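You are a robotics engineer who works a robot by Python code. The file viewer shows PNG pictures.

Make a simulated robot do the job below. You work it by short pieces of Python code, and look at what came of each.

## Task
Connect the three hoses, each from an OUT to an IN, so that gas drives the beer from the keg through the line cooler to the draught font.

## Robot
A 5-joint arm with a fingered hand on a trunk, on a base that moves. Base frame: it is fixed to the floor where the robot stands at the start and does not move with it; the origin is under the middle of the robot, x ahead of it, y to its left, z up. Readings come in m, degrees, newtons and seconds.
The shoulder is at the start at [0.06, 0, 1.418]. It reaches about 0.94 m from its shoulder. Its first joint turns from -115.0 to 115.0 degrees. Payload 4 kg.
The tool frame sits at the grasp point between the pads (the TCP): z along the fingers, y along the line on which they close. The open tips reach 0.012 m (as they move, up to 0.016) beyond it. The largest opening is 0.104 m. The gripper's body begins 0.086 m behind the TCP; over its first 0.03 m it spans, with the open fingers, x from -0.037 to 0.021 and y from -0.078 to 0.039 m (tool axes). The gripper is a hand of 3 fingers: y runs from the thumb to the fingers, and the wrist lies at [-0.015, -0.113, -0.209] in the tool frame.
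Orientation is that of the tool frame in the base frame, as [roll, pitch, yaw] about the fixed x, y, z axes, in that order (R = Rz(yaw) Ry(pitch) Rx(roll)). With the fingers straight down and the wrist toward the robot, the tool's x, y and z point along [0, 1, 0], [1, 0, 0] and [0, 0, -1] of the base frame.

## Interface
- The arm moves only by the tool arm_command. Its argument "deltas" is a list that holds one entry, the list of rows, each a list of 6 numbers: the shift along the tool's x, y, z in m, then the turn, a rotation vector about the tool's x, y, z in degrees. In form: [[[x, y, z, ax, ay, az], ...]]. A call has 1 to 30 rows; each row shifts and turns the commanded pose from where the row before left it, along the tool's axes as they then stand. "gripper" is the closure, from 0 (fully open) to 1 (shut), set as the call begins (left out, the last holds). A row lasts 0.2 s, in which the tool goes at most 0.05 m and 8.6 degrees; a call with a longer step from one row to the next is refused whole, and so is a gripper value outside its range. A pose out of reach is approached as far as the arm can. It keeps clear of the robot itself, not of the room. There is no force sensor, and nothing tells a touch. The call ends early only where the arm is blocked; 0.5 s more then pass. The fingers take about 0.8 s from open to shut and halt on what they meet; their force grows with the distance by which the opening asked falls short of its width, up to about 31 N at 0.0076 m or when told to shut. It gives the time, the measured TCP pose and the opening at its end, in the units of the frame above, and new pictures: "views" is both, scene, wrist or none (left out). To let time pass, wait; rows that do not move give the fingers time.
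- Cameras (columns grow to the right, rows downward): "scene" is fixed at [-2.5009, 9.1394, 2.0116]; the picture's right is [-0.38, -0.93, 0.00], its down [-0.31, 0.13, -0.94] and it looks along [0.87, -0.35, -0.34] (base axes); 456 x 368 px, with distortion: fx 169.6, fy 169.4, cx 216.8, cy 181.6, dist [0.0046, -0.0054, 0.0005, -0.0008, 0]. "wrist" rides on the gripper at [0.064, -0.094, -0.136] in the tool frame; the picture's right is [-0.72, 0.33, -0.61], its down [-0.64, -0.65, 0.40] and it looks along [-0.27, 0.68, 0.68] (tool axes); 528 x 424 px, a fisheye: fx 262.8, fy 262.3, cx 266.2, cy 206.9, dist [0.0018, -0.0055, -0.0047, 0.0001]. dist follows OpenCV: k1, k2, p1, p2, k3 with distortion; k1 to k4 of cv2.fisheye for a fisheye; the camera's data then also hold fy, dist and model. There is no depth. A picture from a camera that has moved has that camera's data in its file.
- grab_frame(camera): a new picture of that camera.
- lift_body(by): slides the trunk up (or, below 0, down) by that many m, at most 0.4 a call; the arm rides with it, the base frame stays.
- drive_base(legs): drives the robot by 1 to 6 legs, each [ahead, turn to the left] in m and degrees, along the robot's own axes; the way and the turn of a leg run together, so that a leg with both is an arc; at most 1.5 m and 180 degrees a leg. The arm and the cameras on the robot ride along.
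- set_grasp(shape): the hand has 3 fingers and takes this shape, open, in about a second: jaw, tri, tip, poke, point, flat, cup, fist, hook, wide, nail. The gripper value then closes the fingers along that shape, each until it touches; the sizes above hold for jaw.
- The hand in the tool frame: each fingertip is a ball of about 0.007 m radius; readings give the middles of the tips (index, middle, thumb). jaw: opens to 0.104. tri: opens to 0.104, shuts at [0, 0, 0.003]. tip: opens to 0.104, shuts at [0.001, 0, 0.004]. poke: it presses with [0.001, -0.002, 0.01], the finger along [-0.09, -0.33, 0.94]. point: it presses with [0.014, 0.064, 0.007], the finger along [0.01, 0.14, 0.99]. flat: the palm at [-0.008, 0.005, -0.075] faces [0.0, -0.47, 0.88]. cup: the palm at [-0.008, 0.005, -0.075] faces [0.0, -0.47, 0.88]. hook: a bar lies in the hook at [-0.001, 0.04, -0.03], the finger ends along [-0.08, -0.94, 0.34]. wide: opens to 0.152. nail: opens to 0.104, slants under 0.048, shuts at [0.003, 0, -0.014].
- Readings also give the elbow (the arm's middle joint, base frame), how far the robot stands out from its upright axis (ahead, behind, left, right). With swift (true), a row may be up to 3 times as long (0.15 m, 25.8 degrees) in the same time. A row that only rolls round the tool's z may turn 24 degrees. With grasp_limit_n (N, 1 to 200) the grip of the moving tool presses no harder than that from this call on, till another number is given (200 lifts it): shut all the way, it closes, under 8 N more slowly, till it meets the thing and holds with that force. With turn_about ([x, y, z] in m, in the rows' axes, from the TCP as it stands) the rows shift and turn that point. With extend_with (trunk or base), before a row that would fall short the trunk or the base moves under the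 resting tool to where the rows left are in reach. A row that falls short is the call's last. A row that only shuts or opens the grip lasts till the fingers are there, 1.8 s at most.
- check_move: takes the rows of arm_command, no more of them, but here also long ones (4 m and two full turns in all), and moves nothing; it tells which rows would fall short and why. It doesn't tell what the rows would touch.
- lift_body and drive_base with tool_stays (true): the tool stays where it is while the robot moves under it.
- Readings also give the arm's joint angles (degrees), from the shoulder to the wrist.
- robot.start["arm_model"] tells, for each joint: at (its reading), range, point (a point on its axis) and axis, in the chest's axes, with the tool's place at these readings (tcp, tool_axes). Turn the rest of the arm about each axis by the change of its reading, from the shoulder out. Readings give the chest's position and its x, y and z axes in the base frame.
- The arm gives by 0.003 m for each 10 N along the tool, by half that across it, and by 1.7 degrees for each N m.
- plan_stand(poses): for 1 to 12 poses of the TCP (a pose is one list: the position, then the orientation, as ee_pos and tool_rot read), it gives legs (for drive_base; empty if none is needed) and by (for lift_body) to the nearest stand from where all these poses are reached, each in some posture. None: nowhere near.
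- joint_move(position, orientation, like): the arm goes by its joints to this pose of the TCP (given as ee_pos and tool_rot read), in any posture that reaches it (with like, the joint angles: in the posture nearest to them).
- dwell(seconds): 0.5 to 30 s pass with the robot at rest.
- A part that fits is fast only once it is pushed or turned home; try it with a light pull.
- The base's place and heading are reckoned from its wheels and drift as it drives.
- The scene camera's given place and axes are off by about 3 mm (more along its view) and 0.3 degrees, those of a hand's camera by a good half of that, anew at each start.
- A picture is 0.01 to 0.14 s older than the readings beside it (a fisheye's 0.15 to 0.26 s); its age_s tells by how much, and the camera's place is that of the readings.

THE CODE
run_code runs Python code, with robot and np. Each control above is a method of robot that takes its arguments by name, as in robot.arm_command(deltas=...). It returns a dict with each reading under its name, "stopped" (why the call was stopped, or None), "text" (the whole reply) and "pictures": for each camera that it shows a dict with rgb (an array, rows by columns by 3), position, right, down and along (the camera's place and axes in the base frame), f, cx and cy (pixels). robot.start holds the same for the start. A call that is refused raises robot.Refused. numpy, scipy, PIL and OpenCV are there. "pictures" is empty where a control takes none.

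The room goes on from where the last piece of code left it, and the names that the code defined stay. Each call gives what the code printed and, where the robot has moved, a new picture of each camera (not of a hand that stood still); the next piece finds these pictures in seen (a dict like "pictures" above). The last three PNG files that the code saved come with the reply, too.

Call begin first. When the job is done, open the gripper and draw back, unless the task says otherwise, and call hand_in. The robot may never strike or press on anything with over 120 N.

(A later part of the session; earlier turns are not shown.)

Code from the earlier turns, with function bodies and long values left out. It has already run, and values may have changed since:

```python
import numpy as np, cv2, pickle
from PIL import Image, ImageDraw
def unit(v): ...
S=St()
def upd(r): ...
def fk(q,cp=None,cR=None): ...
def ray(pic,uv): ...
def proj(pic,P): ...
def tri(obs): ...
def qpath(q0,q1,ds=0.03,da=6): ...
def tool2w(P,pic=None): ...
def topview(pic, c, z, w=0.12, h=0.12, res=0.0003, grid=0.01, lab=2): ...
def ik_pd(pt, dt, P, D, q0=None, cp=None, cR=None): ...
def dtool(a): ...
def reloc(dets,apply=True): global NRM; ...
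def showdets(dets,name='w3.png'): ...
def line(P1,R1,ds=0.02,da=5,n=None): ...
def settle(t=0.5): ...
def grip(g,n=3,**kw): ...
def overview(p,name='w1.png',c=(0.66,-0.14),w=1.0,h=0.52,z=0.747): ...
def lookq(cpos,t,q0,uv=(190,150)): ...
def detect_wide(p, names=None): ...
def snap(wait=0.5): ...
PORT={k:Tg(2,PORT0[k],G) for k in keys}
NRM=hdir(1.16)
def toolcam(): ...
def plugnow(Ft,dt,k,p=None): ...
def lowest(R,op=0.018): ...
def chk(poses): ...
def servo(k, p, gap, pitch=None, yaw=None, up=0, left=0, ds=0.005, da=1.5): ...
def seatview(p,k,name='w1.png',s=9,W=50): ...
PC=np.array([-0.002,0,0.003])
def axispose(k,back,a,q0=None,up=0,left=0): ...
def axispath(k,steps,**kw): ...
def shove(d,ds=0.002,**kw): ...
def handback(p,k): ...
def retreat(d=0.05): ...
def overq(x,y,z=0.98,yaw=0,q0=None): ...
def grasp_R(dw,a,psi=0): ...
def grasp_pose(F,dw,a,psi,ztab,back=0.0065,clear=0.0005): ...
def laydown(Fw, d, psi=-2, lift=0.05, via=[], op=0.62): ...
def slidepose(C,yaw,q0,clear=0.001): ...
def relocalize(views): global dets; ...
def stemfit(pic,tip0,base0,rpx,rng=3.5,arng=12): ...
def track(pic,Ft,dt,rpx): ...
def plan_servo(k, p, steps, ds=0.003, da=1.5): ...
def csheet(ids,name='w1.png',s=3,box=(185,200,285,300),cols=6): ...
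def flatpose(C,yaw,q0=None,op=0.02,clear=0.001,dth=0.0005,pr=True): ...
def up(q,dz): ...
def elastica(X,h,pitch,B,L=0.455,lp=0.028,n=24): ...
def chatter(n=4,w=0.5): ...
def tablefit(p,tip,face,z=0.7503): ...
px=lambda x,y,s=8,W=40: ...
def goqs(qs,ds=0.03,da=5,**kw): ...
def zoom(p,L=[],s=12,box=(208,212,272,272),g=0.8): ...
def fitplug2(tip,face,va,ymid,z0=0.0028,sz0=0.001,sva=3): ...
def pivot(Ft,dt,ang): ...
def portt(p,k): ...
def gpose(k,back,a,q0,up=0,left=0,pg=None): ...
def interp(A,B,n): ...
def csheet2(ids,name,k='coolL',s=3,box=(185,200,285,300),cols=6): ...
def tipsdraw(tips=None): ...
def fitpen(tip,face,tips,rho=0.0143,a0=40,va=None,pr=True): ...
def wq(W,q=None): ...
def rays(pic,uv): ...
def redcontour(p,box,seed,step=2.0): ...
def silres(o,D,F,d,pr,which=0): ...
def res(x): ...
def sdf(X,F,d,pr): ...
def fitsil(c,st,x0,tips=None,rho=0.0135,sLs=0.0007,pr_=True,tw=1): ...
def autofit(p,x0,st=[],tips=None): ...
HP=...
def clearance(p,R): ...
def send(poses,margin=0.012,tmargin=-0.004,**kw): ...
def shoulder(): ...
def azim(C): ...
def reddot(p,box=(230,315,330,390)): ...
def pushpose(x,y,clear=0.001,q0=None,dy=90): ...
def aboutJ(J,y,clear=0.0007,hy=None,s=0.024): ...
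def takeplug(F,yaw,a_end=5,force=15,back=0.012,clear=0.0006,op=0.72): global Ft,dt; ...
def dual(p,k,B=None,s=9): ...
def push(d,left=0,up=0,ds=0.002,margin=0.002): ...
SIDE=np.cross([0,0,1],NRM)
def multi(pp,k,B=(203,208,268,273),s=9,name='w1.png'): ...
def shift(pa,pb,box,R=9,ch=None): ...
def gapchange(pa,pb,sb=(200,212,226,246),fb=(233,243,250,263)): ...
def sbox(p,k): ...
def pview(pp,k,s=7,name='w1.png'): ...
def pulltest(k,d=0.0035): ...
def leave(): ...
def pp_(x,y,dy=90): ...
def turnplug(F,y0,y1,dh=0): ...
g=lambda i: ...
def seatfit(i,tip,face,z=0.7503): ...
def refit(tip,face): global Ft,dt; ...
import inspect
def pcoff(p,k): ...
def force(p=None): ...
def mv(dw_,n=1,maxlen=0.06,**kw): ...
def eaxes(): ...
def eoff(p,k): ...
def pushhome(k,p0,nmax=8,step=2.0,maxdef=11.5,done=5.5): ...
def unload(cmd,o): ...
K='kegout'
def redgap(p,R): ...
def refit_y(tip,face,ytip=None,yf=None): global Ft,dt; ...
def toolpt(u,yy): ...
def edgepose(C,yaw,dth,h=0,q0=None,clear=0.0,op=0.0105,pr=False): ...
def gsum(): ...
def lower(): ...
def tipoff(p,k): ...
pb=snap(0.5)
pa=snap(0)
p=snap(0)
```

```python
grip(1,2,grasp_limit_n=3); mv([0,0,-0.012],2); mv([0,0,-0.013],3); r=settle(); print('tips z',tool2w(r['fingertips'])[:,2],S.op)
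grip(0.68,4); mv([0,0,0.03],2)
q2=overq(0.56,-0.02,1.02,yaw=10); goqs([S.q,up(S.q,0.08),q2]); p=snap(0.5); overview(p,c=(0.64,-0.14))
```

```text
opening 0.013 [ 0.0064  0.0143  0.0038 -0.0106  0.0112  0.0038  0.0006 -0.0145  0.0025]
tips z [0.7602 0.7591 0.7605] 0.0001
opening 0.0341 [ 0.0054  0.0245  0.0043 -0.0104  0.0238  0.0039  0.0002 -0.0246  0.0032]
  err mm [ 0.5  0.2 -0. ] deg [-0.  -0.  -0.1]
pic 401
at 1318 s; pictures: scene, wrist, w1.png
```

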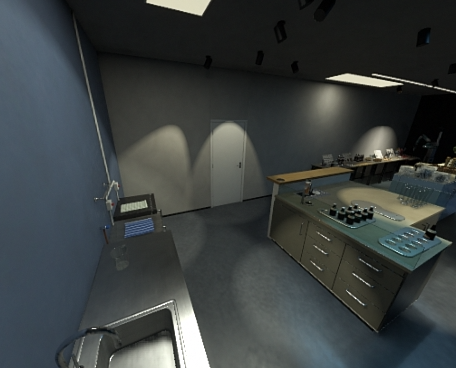

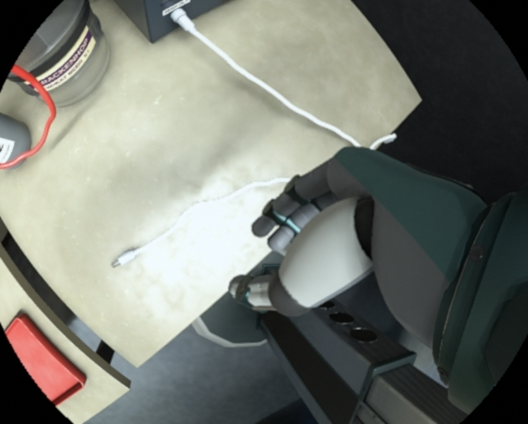

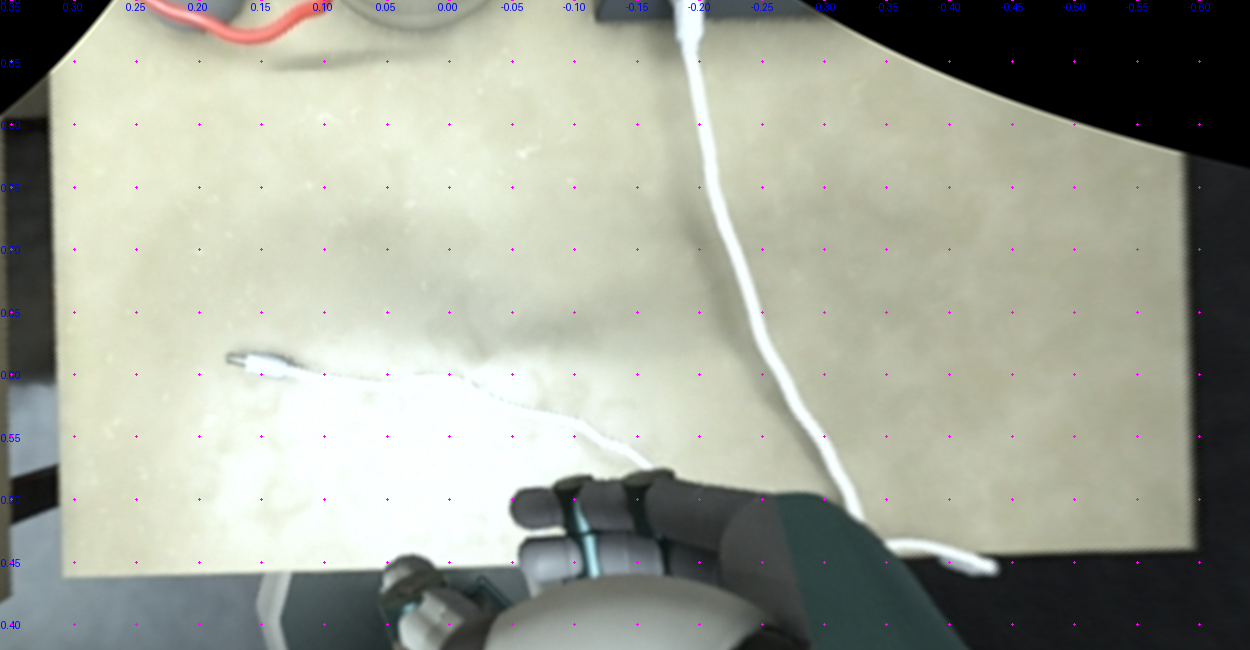

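```python
q2=overq(0.50,-0.18,1.0,yaw=-110); print(q2.round(1),fk(q2)[0])
q3=lookq((0.42,-0.22,1.02),(0.44,-0.36,0.70),[S.base[2]+57,45,125,-30,90]); print(q3.round(1),fk(q3)[0],clearance(*fk(q3)))
```

```text
[ 90.6  50.1 117.8  12.2 154.6] [ 0.5  -0.18  1.  ]
look [105.7  78.2 111.8 -28.2  95.6] 0.002 tcp [ 0.423  -0.2081  0.8438] cam [ 0.4159 -0.2221  1.0204]
[105.7  78.2 111.8 -28.2  95.6] [ 0.423  -0.2081  0.8438] (np.float64(0.4384190779331045), np.float64(0.10636042869785733))
at 1318 s; pictures: none, as the robot has not moved
```

```python
q3=lookq((0.42,-0.20,1.06),(0.44,-0.36,0.70),[S.base[2]+57,45,125,-30,90])
poses=qpath(S.q,q3,0.03,5)
if chk(poses):
    send(poses); pA=snap(0.5)
    Image.fromarray(pA['rgb']).resize((1320,1060),Image.BICUBIC).save('w1.png')
```

```text
look [104.9  71.5 120.3 -29.7  94.3] 0.005 tcp [ 0.4188 -0.1895  0.884 ] cam [ 0.4136 -0.2034  1.0607]
every row is in reach
  err mm [1.  0.3 1.9] deg [-0.11 -0.29 -0.04]
pic 402
at 1323 s; pictures: scene, wrist, w1.png
```

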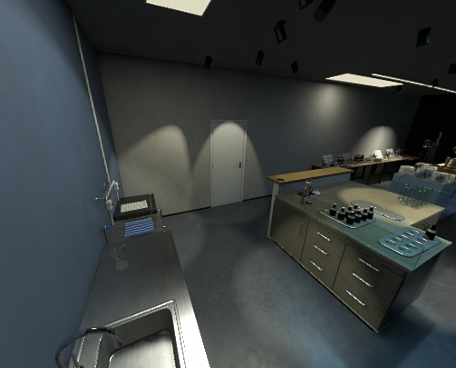

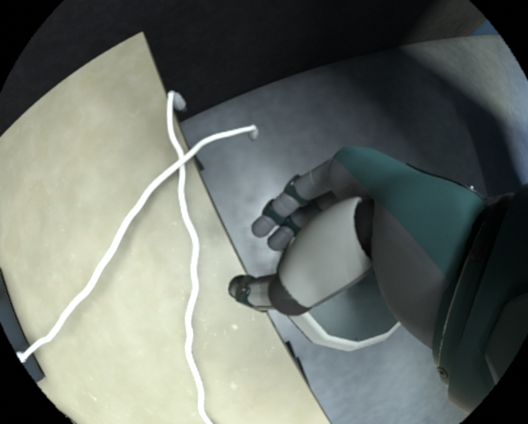

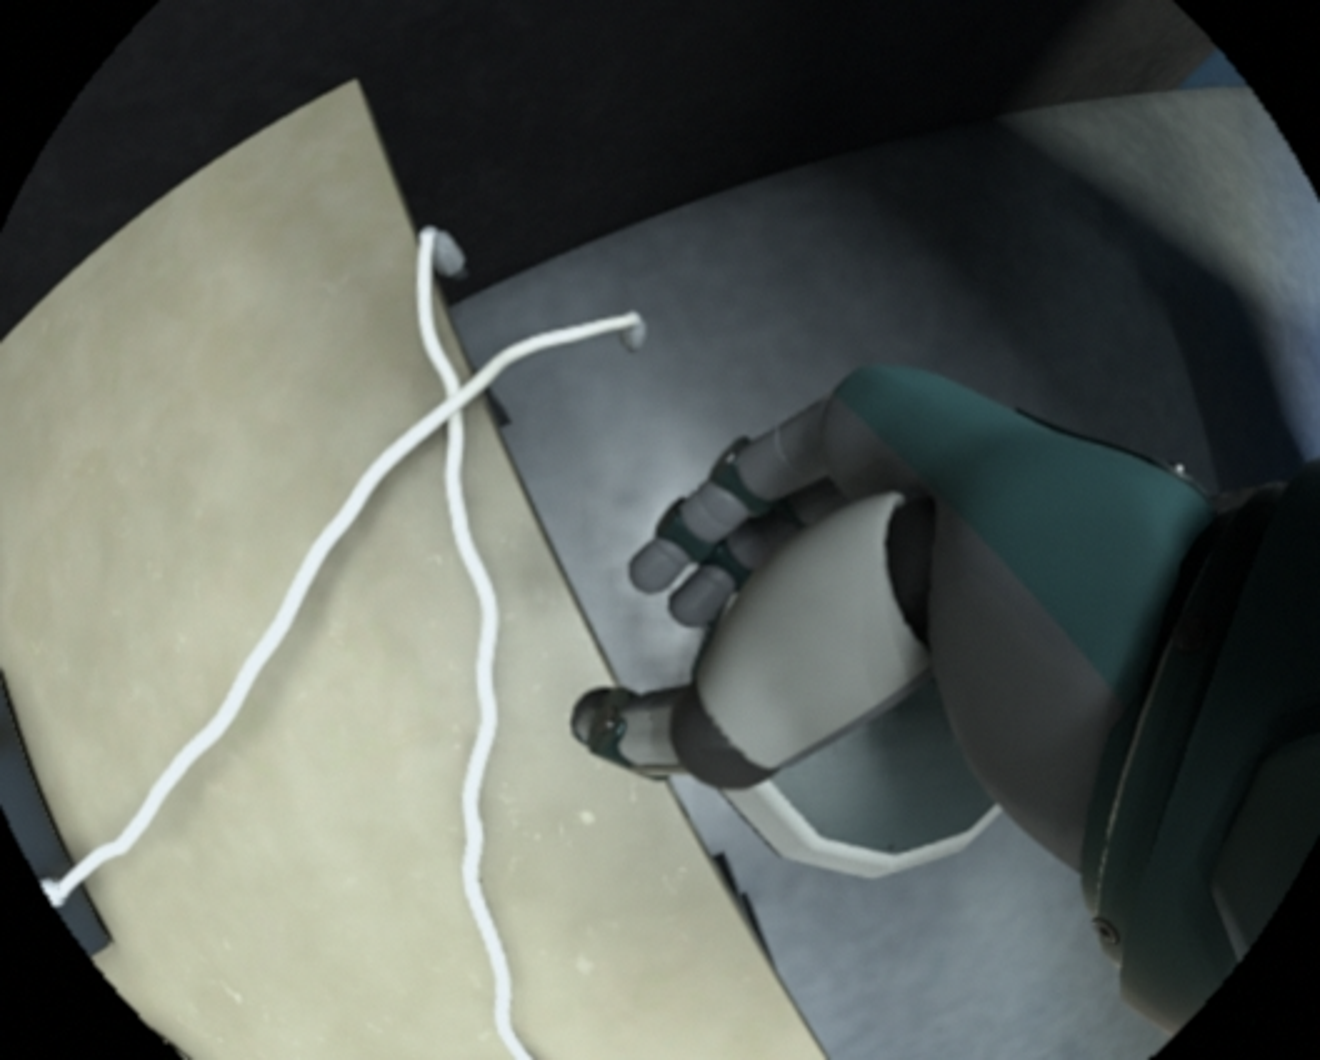

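```python
q3=lookq((0.50,-0.24,1.0),(0.38,-0.40,0.70),S.q)
poses=qpath(S.q,q3,0.03,5); print(np.array([clearance(*P_) for P_ in poses]).min(0))
if chk(poses):
    send(poses); pB=snap(0.5)
    Image.fromarray(np.hstack([zoom(pA,[],6,(160,75,280,175),0.8),zoom(pB,[],6,(110,85,230,185),0.8)])).save('w1.png')
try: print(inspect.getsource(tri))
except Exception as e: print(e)
```

```text
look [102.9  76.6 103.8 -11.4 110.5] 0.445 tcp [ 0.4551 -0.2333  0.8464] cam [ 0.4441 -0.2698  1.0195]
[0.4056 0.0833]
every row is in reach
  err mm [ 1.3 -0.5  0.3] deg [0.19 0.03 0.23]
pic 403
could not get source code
at 1324 s; pictures: scene, wrist, w1.png
```

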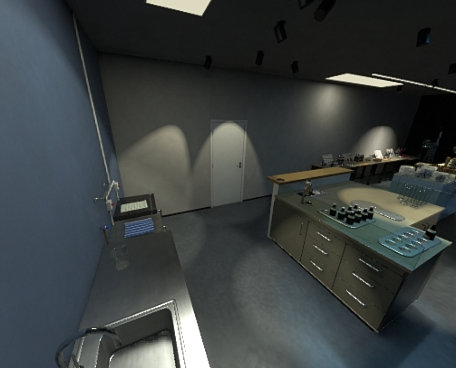

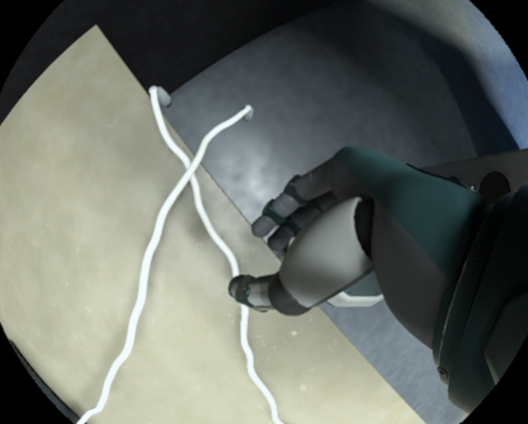

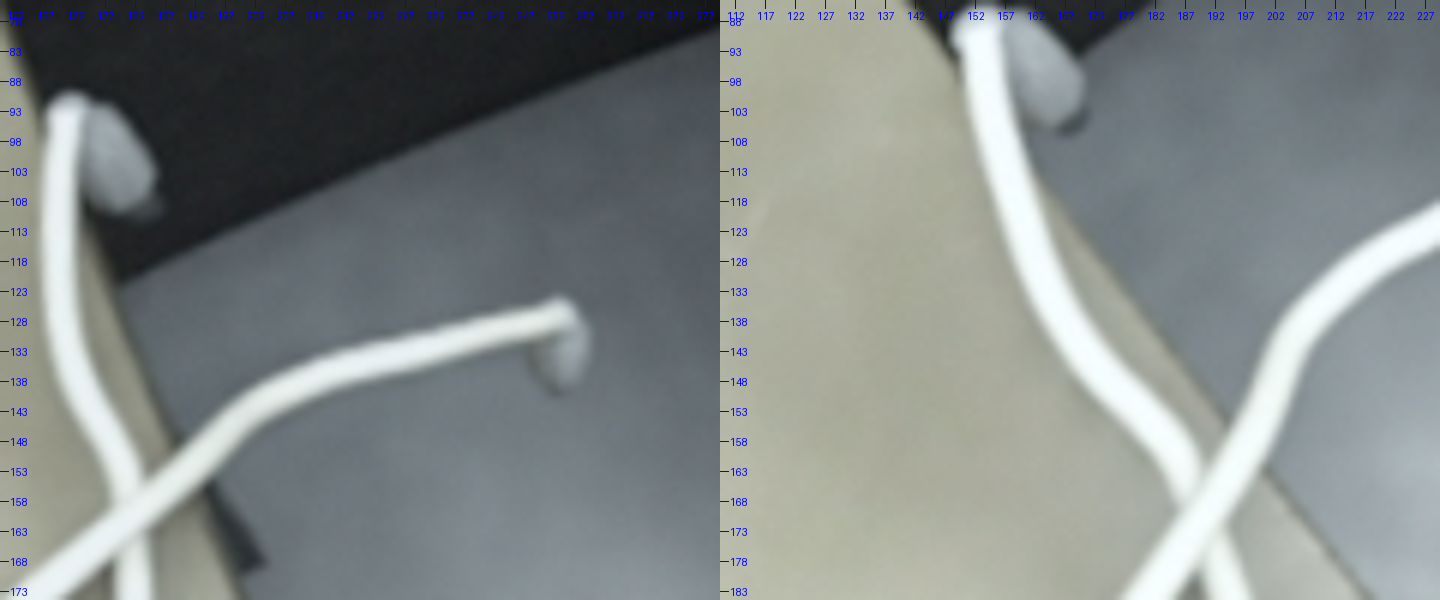

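```python
def tri2(obs):
    A=np.zeros((3,3)); b=np.zeros(3)
    for p,u in obs:
        r_=unit(ray(p,np.array(u,float))); M=np.eye(3)-np.outer(r_,r_); A+=M; b+=M@np.array(p['position'])
    X=np.linalg.solve(A,b); return X,[np.round(proj(p,X)-np.array(u),1) for p,u in obs]
Image.fromarray(zoom(pB,[],10,(220,90,270,135),0.8)).save('w1.png')
print(tri2([(pA,(253.0,126.7)),(pB,(247.7,107.7))]))
print(tri2([(pA,(171.0,93.0)),(pB,(152.8,89.0))]))
```

```text
(array([ 0.3402, -0.3798,  0.6255]), [array([-0.1,  0.2]), array([ 0.1, -0.2])])
(array([ 0.4438, -0.4386,  0.7378]), [array([ 0.1, -0.2]), array([-0.1,  0.3])])
at 1324 s; pictures: w1.png
```

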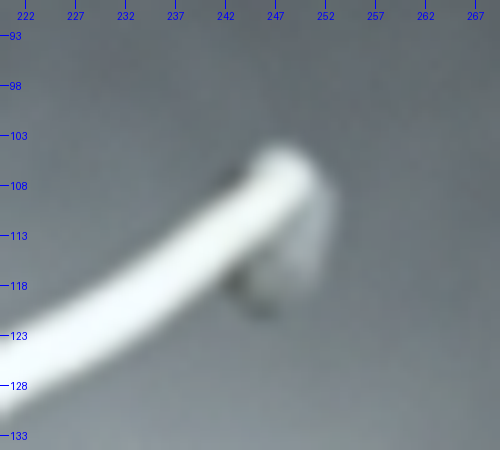

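```python
qt=np.array([45,45,132,-15,90.]); print(fk(qt)[0])
poses=qpath(S.q,up(S.q,0.1),0.03,5)+qpath(up(S.q,0.1),qt,0.04,6); print(np.array([clearance(*P_) for P_ in poses]).min(0))
if chk(poses):
    send(poses); print(S.r['stands out'])
    r=upd(robot.drive_base(legs=[[0,38.8],[-0.237,0],[0,-84]])); print(r['stopped'],S.base,shoulder(),S.p)
```

```text
[0.6036 0.1644 1.0272]
[0.2349 0.1088]
every row is in reach
  err mm [ 3.4  0.7 -1.4] deg [ 0.09 -0.01  0.01]
[0.402, 0.286, 0.326, 0.328]
None [ 0.1289 -0.1491 -0.8   ] [ 0.1891 -0.1506] [ 0.5016 -0.4206  1.0248]
at 1336 s; pictures: scene, wrist
```

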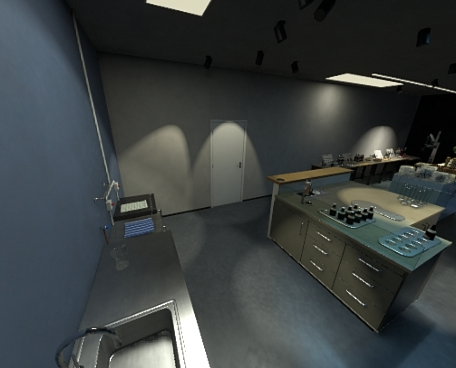

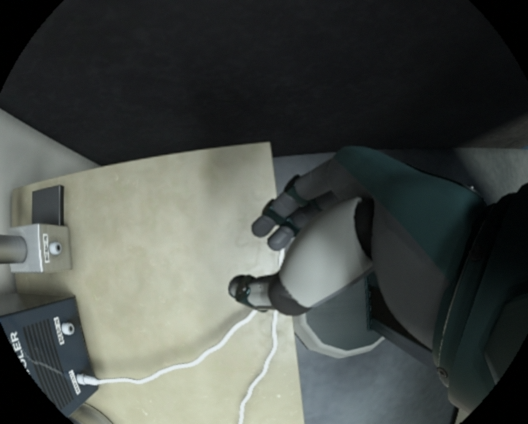

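```python
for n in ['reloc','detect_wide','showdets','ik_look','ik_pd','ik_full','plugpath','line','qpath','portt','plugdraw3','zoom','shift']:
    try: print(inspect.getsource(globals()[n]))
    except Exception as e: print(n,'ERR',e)
views=[((0.64,-0.42,1.06),(0.87,-0.36,0.80),20),((0.64,-0.26,1.06),(0.87,-0.35,0.80),20),((0.64,-0.08,1.10),(0.86,-0.06,0.98),10)]
for cpos,t,roll in views:
    az=np.degrees(np.arctan2(cpos[1]-S.cp[1],cpos[0]-S.cp[0])); q=lookq(cpos,t,[S.base[2]-az,45,125,-65,roll]); print(clearance(*fk(q)))
```

```text
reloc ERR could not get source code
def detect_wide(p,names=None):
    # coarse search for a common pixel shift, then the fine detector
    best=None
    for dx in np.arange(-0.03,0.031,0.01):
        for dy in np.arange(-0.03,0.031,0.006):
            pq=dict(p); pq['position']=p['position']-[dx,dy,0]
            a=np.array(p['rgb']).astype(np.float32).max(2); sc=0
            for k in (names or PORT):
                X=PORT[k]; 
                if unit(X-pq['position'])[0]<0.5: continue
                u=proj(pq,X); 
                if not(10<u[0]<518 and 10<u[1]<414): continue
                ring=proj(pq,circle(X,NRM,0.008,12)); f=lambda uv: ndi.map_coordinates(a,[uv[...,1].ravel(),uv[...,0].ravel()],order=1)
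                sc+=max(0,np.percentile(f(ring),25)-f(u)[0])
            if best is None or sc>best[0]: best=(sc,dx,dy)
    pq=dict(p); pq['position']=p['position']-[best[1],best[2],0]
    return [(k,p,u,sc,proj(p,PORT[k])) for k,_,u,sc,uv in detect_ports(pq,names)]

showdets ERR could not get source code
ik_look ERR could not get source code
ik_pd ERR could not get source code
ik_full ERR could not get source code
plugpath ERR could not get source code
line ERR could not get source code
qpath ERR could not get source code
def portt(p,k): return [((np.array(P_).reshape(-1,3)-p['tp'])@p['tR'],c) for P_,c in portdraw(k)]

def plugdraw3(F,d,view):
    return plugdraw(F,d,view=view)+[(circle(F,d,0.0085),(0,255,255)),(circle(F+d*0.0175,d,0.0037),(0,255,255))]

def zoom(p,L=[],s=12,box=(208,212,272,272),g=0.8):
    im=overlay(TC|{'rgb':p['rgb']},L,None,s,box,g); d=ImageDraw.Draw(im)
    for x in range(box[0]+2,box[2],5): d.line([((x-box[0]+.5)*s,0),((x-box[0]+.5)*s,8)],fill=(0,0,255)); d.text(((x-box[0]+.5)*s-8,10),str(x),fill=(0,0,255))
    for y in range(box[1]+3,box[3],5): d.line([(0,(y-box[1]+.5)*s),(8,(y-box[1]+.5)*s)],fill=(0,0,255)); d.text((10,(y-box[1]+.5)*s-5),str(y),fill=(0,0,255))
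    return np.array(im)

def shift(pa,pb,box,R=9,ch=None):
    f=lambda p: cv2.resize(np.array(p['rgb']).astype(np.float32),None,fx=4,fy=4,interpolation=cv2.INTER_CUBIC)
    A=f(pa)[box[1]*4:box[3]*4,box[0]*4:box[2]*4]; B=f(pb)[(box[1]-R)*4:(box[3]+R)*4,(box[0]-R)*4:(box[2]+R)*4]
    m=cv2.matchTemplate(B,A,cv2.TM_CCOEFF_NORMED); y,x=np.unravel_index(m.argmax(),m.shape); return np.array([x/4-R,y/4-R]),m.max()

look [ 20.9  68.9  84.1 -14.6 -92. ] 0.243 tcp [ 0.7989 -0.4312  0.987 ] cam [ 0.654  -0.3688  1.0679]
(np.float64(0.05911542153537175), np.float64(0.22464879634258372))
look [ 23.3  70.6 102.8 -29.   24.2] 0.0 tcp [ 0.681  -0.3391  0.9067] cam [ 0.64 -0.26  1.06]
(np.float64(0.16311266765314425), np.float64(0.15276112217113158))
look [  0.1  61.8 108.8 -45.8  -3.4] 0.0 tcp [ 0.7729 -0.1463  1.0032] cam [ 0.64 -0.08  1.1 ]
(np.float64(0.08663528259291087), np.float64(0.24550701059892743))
at 1336 s; pictures: none, as the robot has not moved
```

```python
views=[((0.63,-0.36,1.06),(0.87,-0.40,0.80),30),((0.64,-0.24,1.06),(0.87,-0.35,0.80),20),((0.62,-0.08,1.10),(0.86,-0.08,0.96),10)]
relocalize(views)
```

```text
look [ 19.3  66.8  93.4 -28.7 -98.9] 0.002 tcp [ 0.7888 -0.4092  0.999 ] cam [ 0.6315 -0.3552  1.0603]
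Traceback (most recent call last):
  File "code258", line 2, in <module>
    relocalize(views)
    ~~~~~~~~~~^^^^^^^
  File "code84", line 10, in relocalize
    assert P[0]<0.78 and P[2]>0.86
           ^^^^^^^^^^^^^^^^^^^^^^^
AssertionError
at 1336 s; pictures: none, as the robot has not moved
```

```python
pics=[]
QL=[lookq((0.62,-0.30,1.06),(0.87,-0.38,0.80),[25,70,103,-29,24]),lookq((0.66,-0.20,1.05),(0.87,-0.33,0.80),[20,70,103,-29,24]),lookq((0.60,-0.08,1.10),(0.86,-0.08,0.96),[0,62,109,-46,0])]
for q in QL:
    P,R=fk(q); assert P[0]<0.78 and P[2]>0.86 and clearance(P,R)[0]>0.06
for q in QL: goqs([S.q,q]); pics.append(snap())
dets=sum([detect_wide(p) for p in pics],[]); showdets(dets); reloc(dets,False)
```

```text
look [ 26.6  66.7  99.6 -26.8 -19.3] 0.0 tcp [ 0.6963 -0.41    0.9437] cam [ 0.62 -0.3   1.06]
look [ 13.1  77.8 103.8 -38.7  79.2] 0.041 tcp [ 0.699  -0.2383  0.8813] cam [ 0.6531 -0.2214  1.0517]
look [  1.   65.6 116.9 -56.2  25.9] 0.0 tcp [ 0.7111 -0.1381  0.9747] cam [ 0.6  -0.08  1.1 ]
  err mm [-1.9 -0.  -1.4] deg [-0.04 -0.05 -0.1 ]
pic 404
  err mm [0.  0.8 1.2] deg [ 0.09  0.08 -0.11]
pic 405
  err mm [-0.4 -1.2  0.1] deg [-0.16 -0.    0.08]
pic 406
reloc mm [ 1.8185 -7.9917 -0.2329] deg -0.43 res px [ 0.1 -0.1  0.5  0.1  0.1 -0.1  0.1  0.1 -0.4 -0.1]
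at 1351 s; pictures: scene, wrist, w3.png
```

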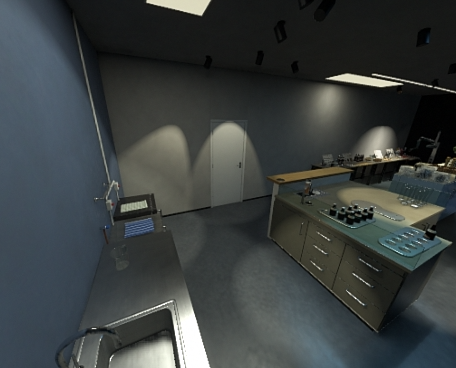

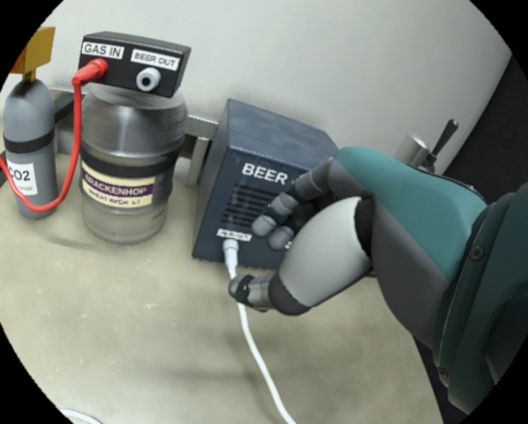

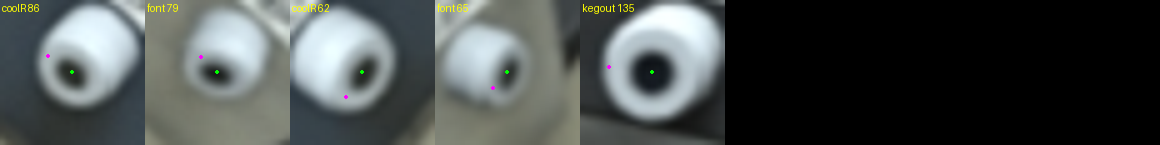

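```python
for i in range(3): reloc(dets)
SIDE=np.cross([0,0,1],NRM); print({k:v.round(4) for k,v in PORT.items()},NRM,S.cp)
J2=np.array([0.341,-0.384,0.6255]); G=J2-[0,0,0.026]
print(azim(J2))
for a in (90,75,65):
    q,c=ik_pd(PC,dtool(a),G,np.array([0,0,-1.]),[56,90,70,40,150]); P,R=fk(q); print(a,q.round(1),round(c,4),'x',R[:,0].round(2),'y',R[:,1].round(2))
for a in (90,75,65):
    q,c=ik_pd(PC,dtool(a),PORT['font']-NRM*0.03,NRM,[20,70,100,-40,150]); P,R=fk(q); print(a,q.round(1),round(c,4),'x',R[:,0].round(2),'y',R[:,1].round(2),np.round(clearance(P,R),3))
```

```text
reloc mm [ 1.8185 -7.9917 -0.2329] deg -0.43 res px [ 0.1 -0.1  0.5  0.1  0.1 -0.1  0.1  0.1 -0.4 -0.1]
reloc mm [ 0.0706  0.0382 -0.2676] deg -0.07 res px [ 0.1 -0.1  0.5  0.1  0.  -0.1  0.1  0.2 -0.3 -0.2]
reloc mm [ 0.012   0.0065 -0.2734] deg -0.01 res px [ 0.1 -0.1  0.5  0.1  0.  -0.   0.1  0.2 -0.3 -0.2]
{'gasout': array([0.8634, 0.1988, 1.0211]), 'kegin': array([0.8655, 0.0507, 1.021 ]), 'kegout': array([ 0.8664, -0.0132,  1.0211]), 'coolL': array([ 0.8693, -0.1759,  0.8002]), 'coolR': array([ 0.8711, -0.286 ,  0.8   ]), 'font': array([ 0.8738, -0.4416,  0.7997])} [0.9999 0.0163 0.    ] [ 0.1292 -0.1495  1.384 ]
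-56.988998270350045
90 [ 54.6 131.1  28.4  57.1 171.5] 1.7784 x [-0.75 -0.66 -0.09] y [-0.66  0.75 -0.01]
75 [ 56.8 139.   12.3  67.7 156. ] 0.2157 x [-0.6  -0.76 -0.26] y [-0.78  0.62 -0.01]
65 [ 58.7 138.8  12.3  69.6 142.5] 1.3851 x [-0.45 -0.8  -0.4 ] y [-0.86  0.51 -0.04]
90 [ 24.6 129.4  12.3 -23.4 133.8] 0.535 x [ 0.01 -0.77  0.64] y [-0.01 -0.64 -0.77] [0.039 0.01 ]
75 [ 25.7 124.9  18.8 -24.  109.7] 0.0 x [ 0.27 -0.51  0.82] y [ 0.01 -0.85 -0.53] [0.036 0.029]
65 [ 26.  116.7  30.4 -22.   99.9] 0.0 x [ 0.43 -0.41  0.81] y [ 0.01 -0.89 -0.46] [0.036 0.036]
at 1351 s; pictures: none, as the robot has not moved
```

```python
qt=np.array([30,35,130,-20,90.]); print(fk(qt)[0]); assert fk(qt)[0][2]>1.08
goqs([S.q,qt]); r=upd(robot.lift_body(by=-0.17)); print(r['stopped'],S.cp,S.p)
for a in (90,75,65):
    q,c=ik_pd(PC,dtool(a),G,np.array([0,0,-1.]),[56,90,70,40,150]); P,R=fk(q); print(a,q.round(1),round(c,4),'x',R[:,0].round(2),'y',R[:,1].round(2))
for k in ('font','coolR','kegout'):
  for a in (90,75,65):
    q,c=ik_pd(PC,dtool(a),PORT[k]-NRM*0.03,NRM,[20,70,100,-40,150]); P,R=fk(q); print(k,a,q.round(1),round(c,4),'x',R[:,0].round(2),'y',R[:,1].round(2),np.round(clearance(P,R),3))
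```

```text
[ 0.6373 -0.3762  1.1235]
  err mm [1.1 1.3 1. ] deg [ 0.1  -0.31  0.07]
None [ 0.1296 -0.1503  1.2149] [ 0.6385 -0.377   0.9543]
90 [ 54.6  91.9  85.9  38.9 171.5] 1.7796 x [-0.75 -0.66 -0.09] y [-0.66  0.75 -0.01]
75 [ 56.8  93.1  82.9  43.5 156. ] 0.0 x [-0.6  -0.75 -0.26] y [-0.78  0.62  0.  ]
65 [ 58.7  95.5  77.4  50.6 142.2] 0.0 x [-0.46 -0.78 -0.42] y [-0.86  0.5  -0.  ]
font 90 [ 24.7  86.   75.7 -44.8 132.4] 0.0 x [ 0.01 -0.75  0.66] y [ 0.01 -0.66 -0.75] [0.036 0.005]
font 75 [ 25.6  83.4  76.9 -40.5 109.8] 0.0 x [ 0.27 -0.51  0.82] y [ 0.01 -0.85 -0.53] [0.036 0.029]
font 65 [ 25.9  80.3  77.4 -32.6  99.9] 0.0 x [ 0.43 -0.41  0.8 ] y [ 0.01 -0.89 -0.46] [0.036 0.036]
coolR 90 [ 11.1  78.8  89.6 -43.4 158.4] 0.0 x [ 0.02 -0.95  0.3 ] y [ 0.   -0.3  -0.95] [0.033 0.01 ]
coolR 75 [ 12.5  77.2  89.9 -39.8 133.3] 0.0 x [ 0.27 -0.77  0.58] y [ 0.01 -0.6  -0.8 ] [0.032 0.021]
coolR 65 [ 13.1  74.9  89.8 -33.2 120.4] 0.0 x [ 0.43 -0.63  0.65] y [ 0.01 -0.71 -0.7 ] [0.033 0.03 ]
kegout 90 [-12.   43.4 111.  -27.7 171.5] 5.6014 x [ 0.28 -0.95  0.12] y [ 0.03 -0.11 -0.99] [0.028 0.235]
kegout 75 [-13.3  42.8 110.5 -24.8 171.5] 0.6404 x [ 0.3  -0.95  0.12] y [ 0.01 -0.12 -0.99] [0.031 0.238]
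kegout 65 [-12.6  41.6 109.1 -18.2 158.2] 0.0 x [ 0.44 -0.86  0.27] y [ 0.   -0.3  -0.95] [0.031 0.241]
at 1358 s; pictures: scene, wrist
```

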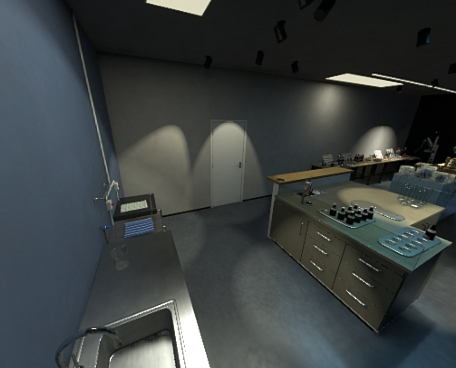

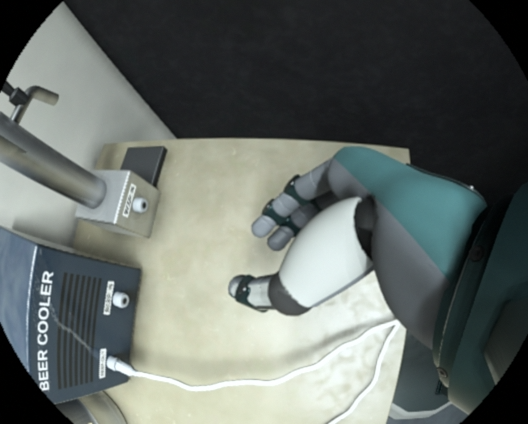

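```python
q=flatpose((0.53,-0.47),48,[42,90,110,-60,0],clear=0.12)[0]
poses=qpath(S.q,q,0.03,6); print(np.array([clearance(*P_) for P_ in poses]).min(0))
if chk(poses):
    send(poses); p=snap(0.5); Image.fromarray(topview(p,(0.48,-0.38),0.746,0.30,0.20,0.0003,0.01,2)).save('w1.png')
```

```text
[ 43.8  45.2 127.3 -30.2  -3.2] a -2.0 cost 0.0 tips z [0.127  0.1274 0.1275]
[0.2404 0.12  ]
every row is in reach
  err mm [-2.6 -0.3  0. ] deg [-0.01  0.03  0.02]
pic 407
at 1361 s; pictures: scene, wrist, w1.png
```

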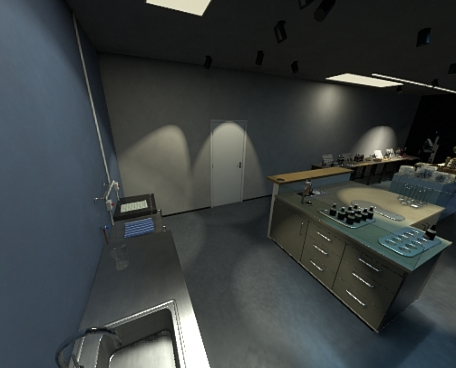

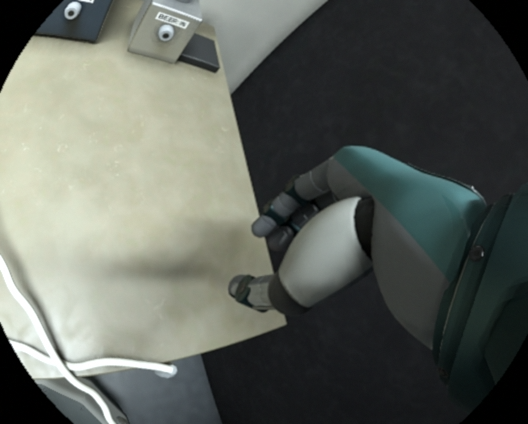

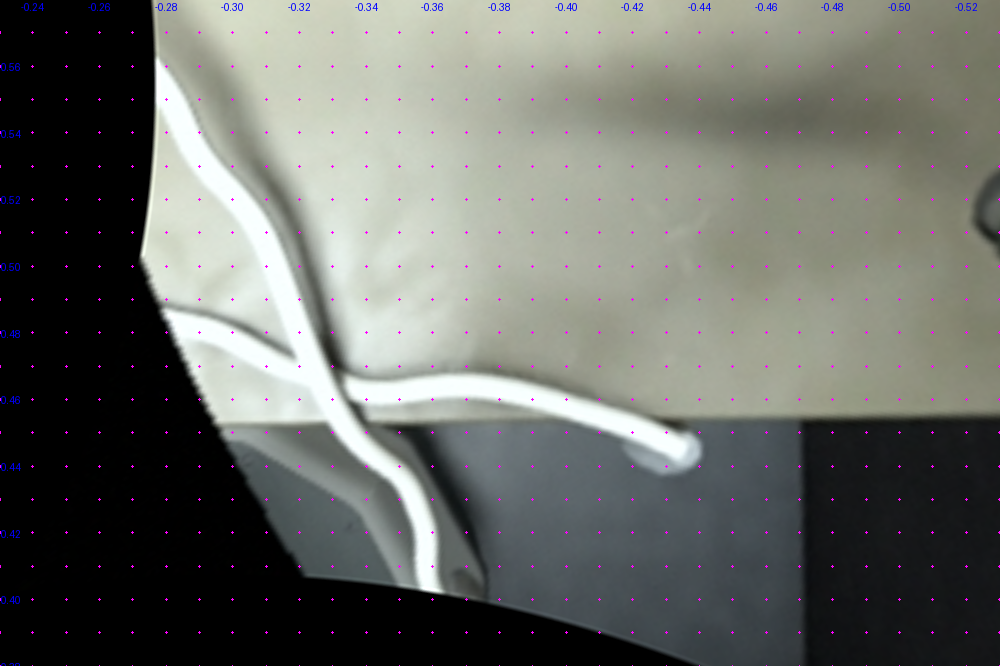

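```python
C=(0.4595,-0.398); qa,Pa,Ra=flatpose(C,60,S.q,op=0.007,dth=-0.002,clear=0.0)
poses=qpath(S.q,up(qa,0.04),0.025,5)+qpath(up(qa,0.04),up(qa,0.008),0.012,5)
if chk(poses+qpath(up(qa,0.008),qa,0.01,5)):
    send(poses,gripper=0.75); send(line(Pa,Ra,ds=0.004),tmargin=-0.008); r=settle(); print(tool2w(r['fingertips']).round(4))
    grip(1,7,grasp_limit_n=6); p1=snap(0); mv([0,0,0.02],2); p2=snap(0); print(gsum())
    Image.fromarray(np.hstack([zoom(x,[],4,(170,190,330,330),0.7) for x in (p1,p2)])).save('w1.png')
```

```text
[ 42.1  74.9 131.9 -76.2 -16. ] a -12.3 cost 0.0 tips z [0.007  0.0103 0.005 ]
every row is in reach
  err mm [1.4 1.4 1. ] deg [ 0.55  0.01 -0.17]
  err mm [-0.5 -0.3 -0. ] deg [-0.25  0.06  0.21]
[[ 0.4806 -0.4023  0.7497]
 [ 0.4711 -0.4169  0.7537]
 [ 0.4414 -0.3866  0.745 ]]
opening 0.0 [ 0.0063  0.0038  0.0054 -0.0115  0.0046  0.005   0.     -0.0129  0.0039]
pic 408
pic 409
(np.float64(16.8), np.float64(-4.9))
at 1369 s; pictures: scene, wrist, w1.png
```

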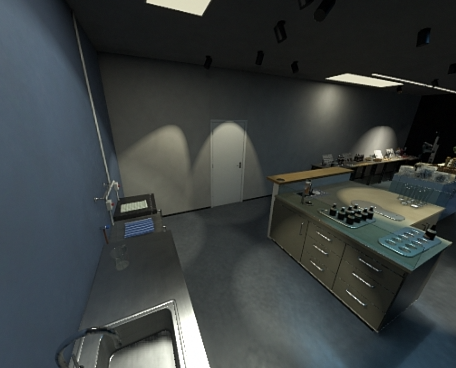

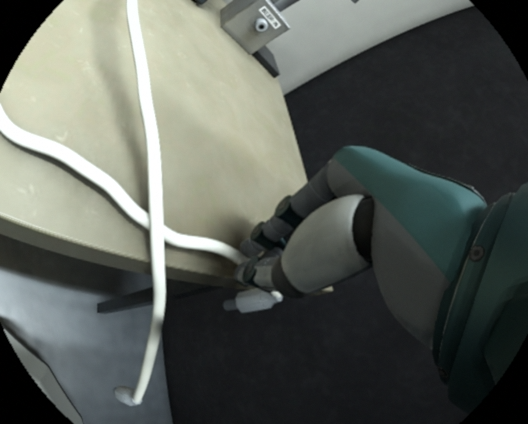

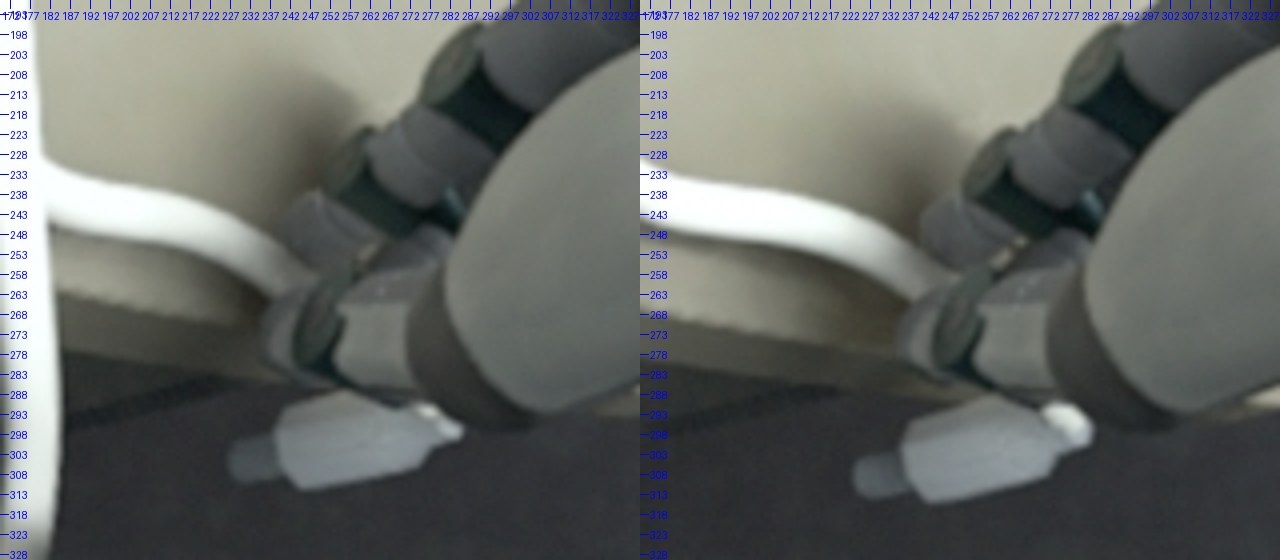

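```python
f=lambda x,y,h,yaw=58: flatpose((x,y),yaw,S.q,op=0.004,dth=0.0,clear=h,pr=False)[0]
QS=[S.q,f(0.4595,-0.40,0.075),f(0.535,-0.435,0.075),f(0.54,-0.43,0.055),f(0.555,-0.405,0.03),f(0.562,-0.39,0.006)]
goqs(QS,ds=0.015,da=4); p1=snap(0.5); print(gsum())
grip(0.72,3); mv([0,0,0.05],2); p=snap(0.5); Image.fromarray(topview(p,(0.53,-0.38),0.746,0.30,0.20,0.0003,0.01,2)).save('w1.png')
```

```text
err mm [ 0.7  0.5 -0.3] deg [-0.01 -0.38 -0.1 ]
pic 410
(np.float64(8.4), np.float64(-3.0))
opening 0.0274 [ 0.0058  0.0209  0.0043 -0.0114  0.0224  0.0044  0.     -0.022   0.0028]
pic 411
at 1380 s; pictures: scene, wrist, w1.png
```

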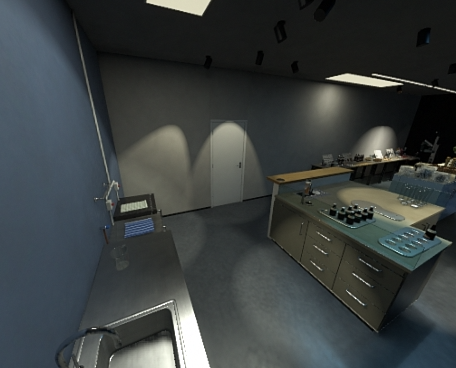

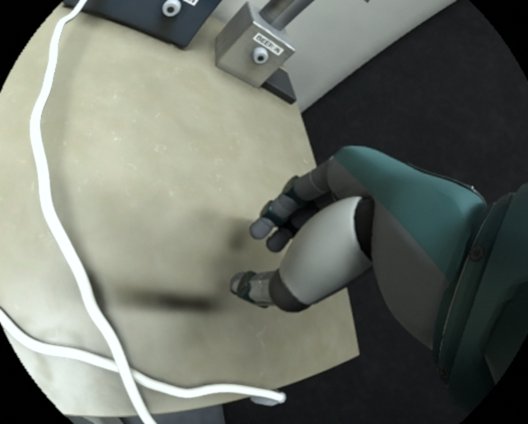

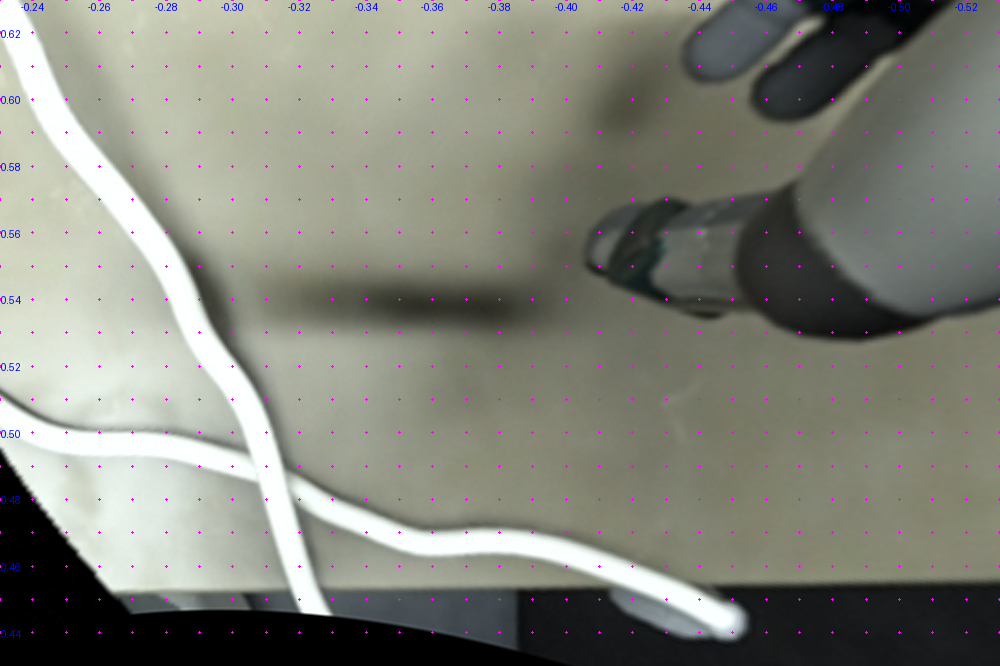

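```python
f=lambda x,y,h: flatpose((x,y),azim((x,y))+90,S.q,op=0.0,dth=0.0003,clear=h,pr=False)[0]
QS=[S.q,f(0.432,-0.412,0.05),f(0.432,-0.412,0.001)]
poses=sum([qpath(a,b,0.015,4) for a,b in zip(QS[:-1],QS[1:])],[])
if chk(poses):
    send(poses,gripper=1.0,grasp_limit_n=15); r=settle(); print(tool2w(r['fingertips']).round(4))
    goqs([S.q,f(0.46,-0.412,0.0008),f(0.49,-0.41,0.0005),f(0.52,-0.405,0.0005)],ds=0.008,da=3); r=settle(); print(tool2w(r['fingertips']).round(4)); p=snap(0.5)
    Image.fromarray(topview(p,(0.53,-0.38),0.746,0.30,0.20,0.0003,0.01,2)).save('w1.png')
```

```text
every row is in reach
  err mm [0.3 1.5 2.1] deg [-0.04 -0.    0.07]
[[ 0.439  -0.4053  0.7529]
 [ 0.4276 -0.4199  0.753 ]
 [ 0.4315 -0.411   0.755 ]]
  err mm [-1.1 -0.7 -0.6] deg [-0.04 -0.   -0.01]
[[ 0.5222 -0.3981  0.7507]
 [ 0.5165 -0.4156  0.7492]
 [ 0.5198 -0.407   0.7522]]
pic 412
at 1388 s; pictures: scene, wrist, w1.png
```

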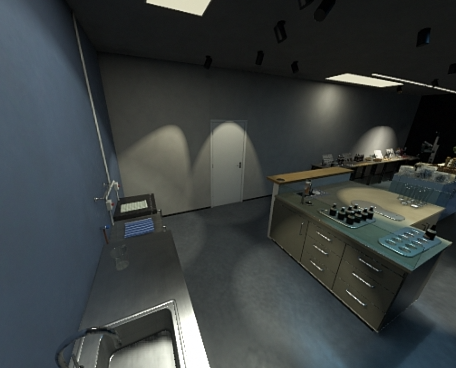

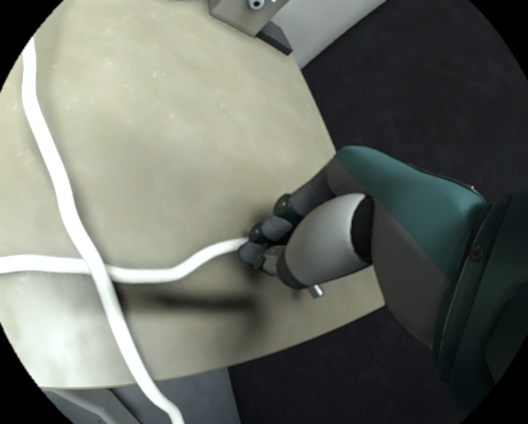

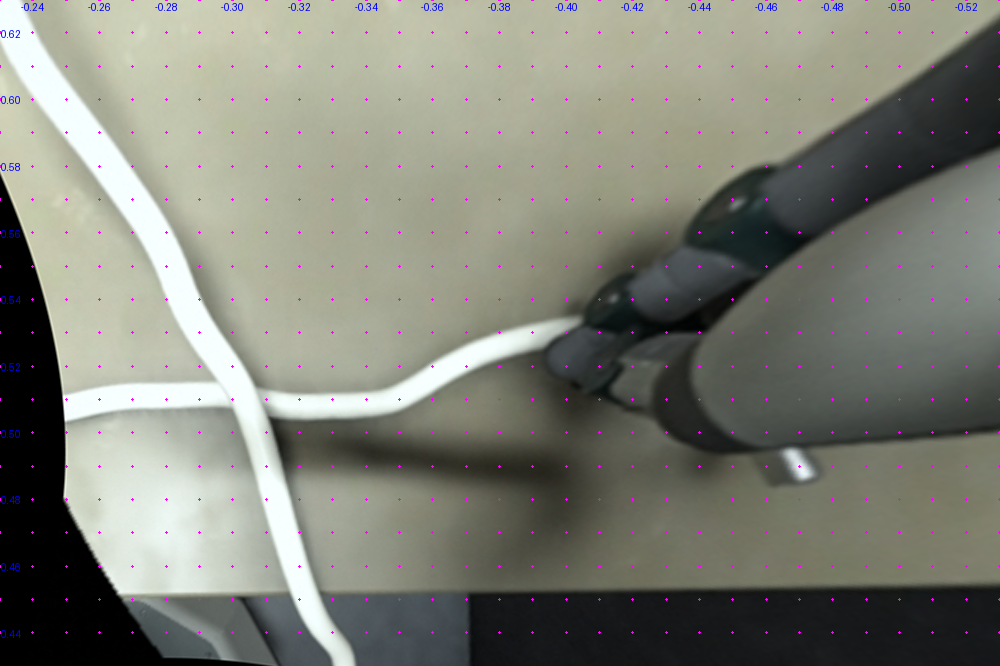

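```python
goqs([S.q,f(0.55,-0.398,0.0005),f(0.58,-0.39,0.0005)],ds=0.008,da=3)
goqs([S.q,f(0.565,-0.39,0.001),f(0.56,-0.39,0.03),f(0.56,-0.46,0.10)],ds=0.012,da=4); grip(0.68,3); p=snap(0.5)
Image.fromarray(topview(p,(0.55,-0.40),0.748,0.30,0.24,0.0003,0.01,2)).save('w1.png')
```

```text
err mm [ 0.2 -0.1  0.4] deg [-0.07  0.18 -0.01]
  err mm [ 0.7  0.6 -1.2] deg [ 0.14 -0.13 -0.13]
opening 0.031 [ 0.006   0.0226  0.0033 -0.0114  0.024   0.0043  0.0001 -0.025   0.003 ]
pic 413
at 1398 s; pictures: scene, wrist, w1.png
```

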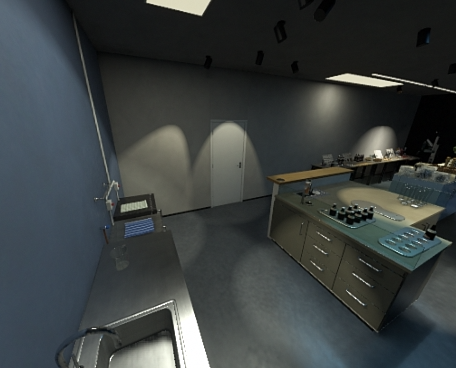

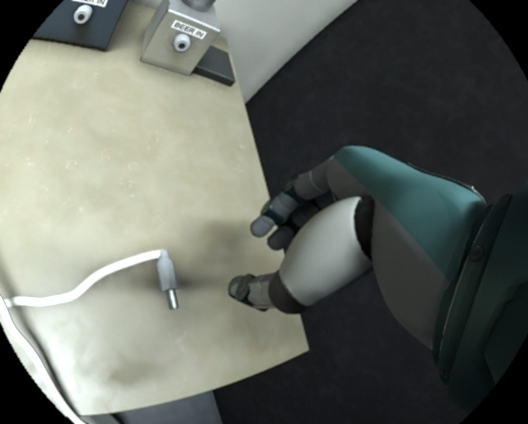

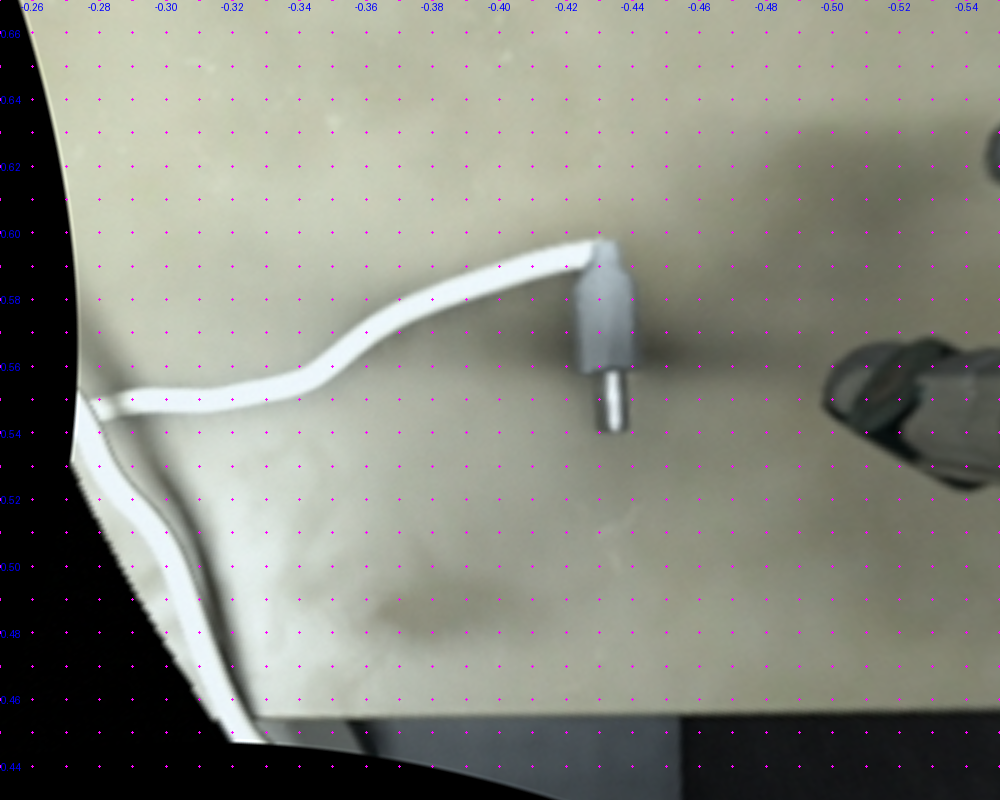

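```python
DN=np.array([0,0,-1.])
def hangq(G,a=72,q0=None,d=DN):
    q,c=ik_pd(PC,dtool(a),np.array(G,float),d,[56,90,80,43,150] if q0 is None else q0); assert c<0.02,(q,c); return q
qg=hangq(G); P,R=fk(qg); W_=P+HP@R.T; print(qg.round(1),W_[W_[:,2]<0.77].max(0),'wrist',P+R@[-0.015,-0.113,-0.209])
q1=hangq(G+[0.03,0,0.27]); q2=hangq(G+[0,0,0.10]); print(q1.round(1),q2.round(1))
qm=up(S.q,0.06)
QS=[S.q,qm,q1,q2]
poses=sum([qpath(a,b,0.04,7) for a,b in zip(QS[:-1],QS[1:])],[]); print(len(poses),np.array([clearance(*P_) for P_ in poses]).min(0), min(P_[0][2] for P_ in poses[:-6]))
chk(poses)
```

```text
[ 57.4  93.7  81.6  45.3 151.6] [ 0.405  -0.3559  0.7298] wrist [ 0.4013 -0.4933  0.8051]
[ 52.5  49.9 113.6  57.1 151.6] [ 57.4  76.7  98.9  44.9 151.6]
34 [0.2796 0.0945] 0.8560425999079733
every row is in reach
at 1398 s; pictures: scene, wrist
```

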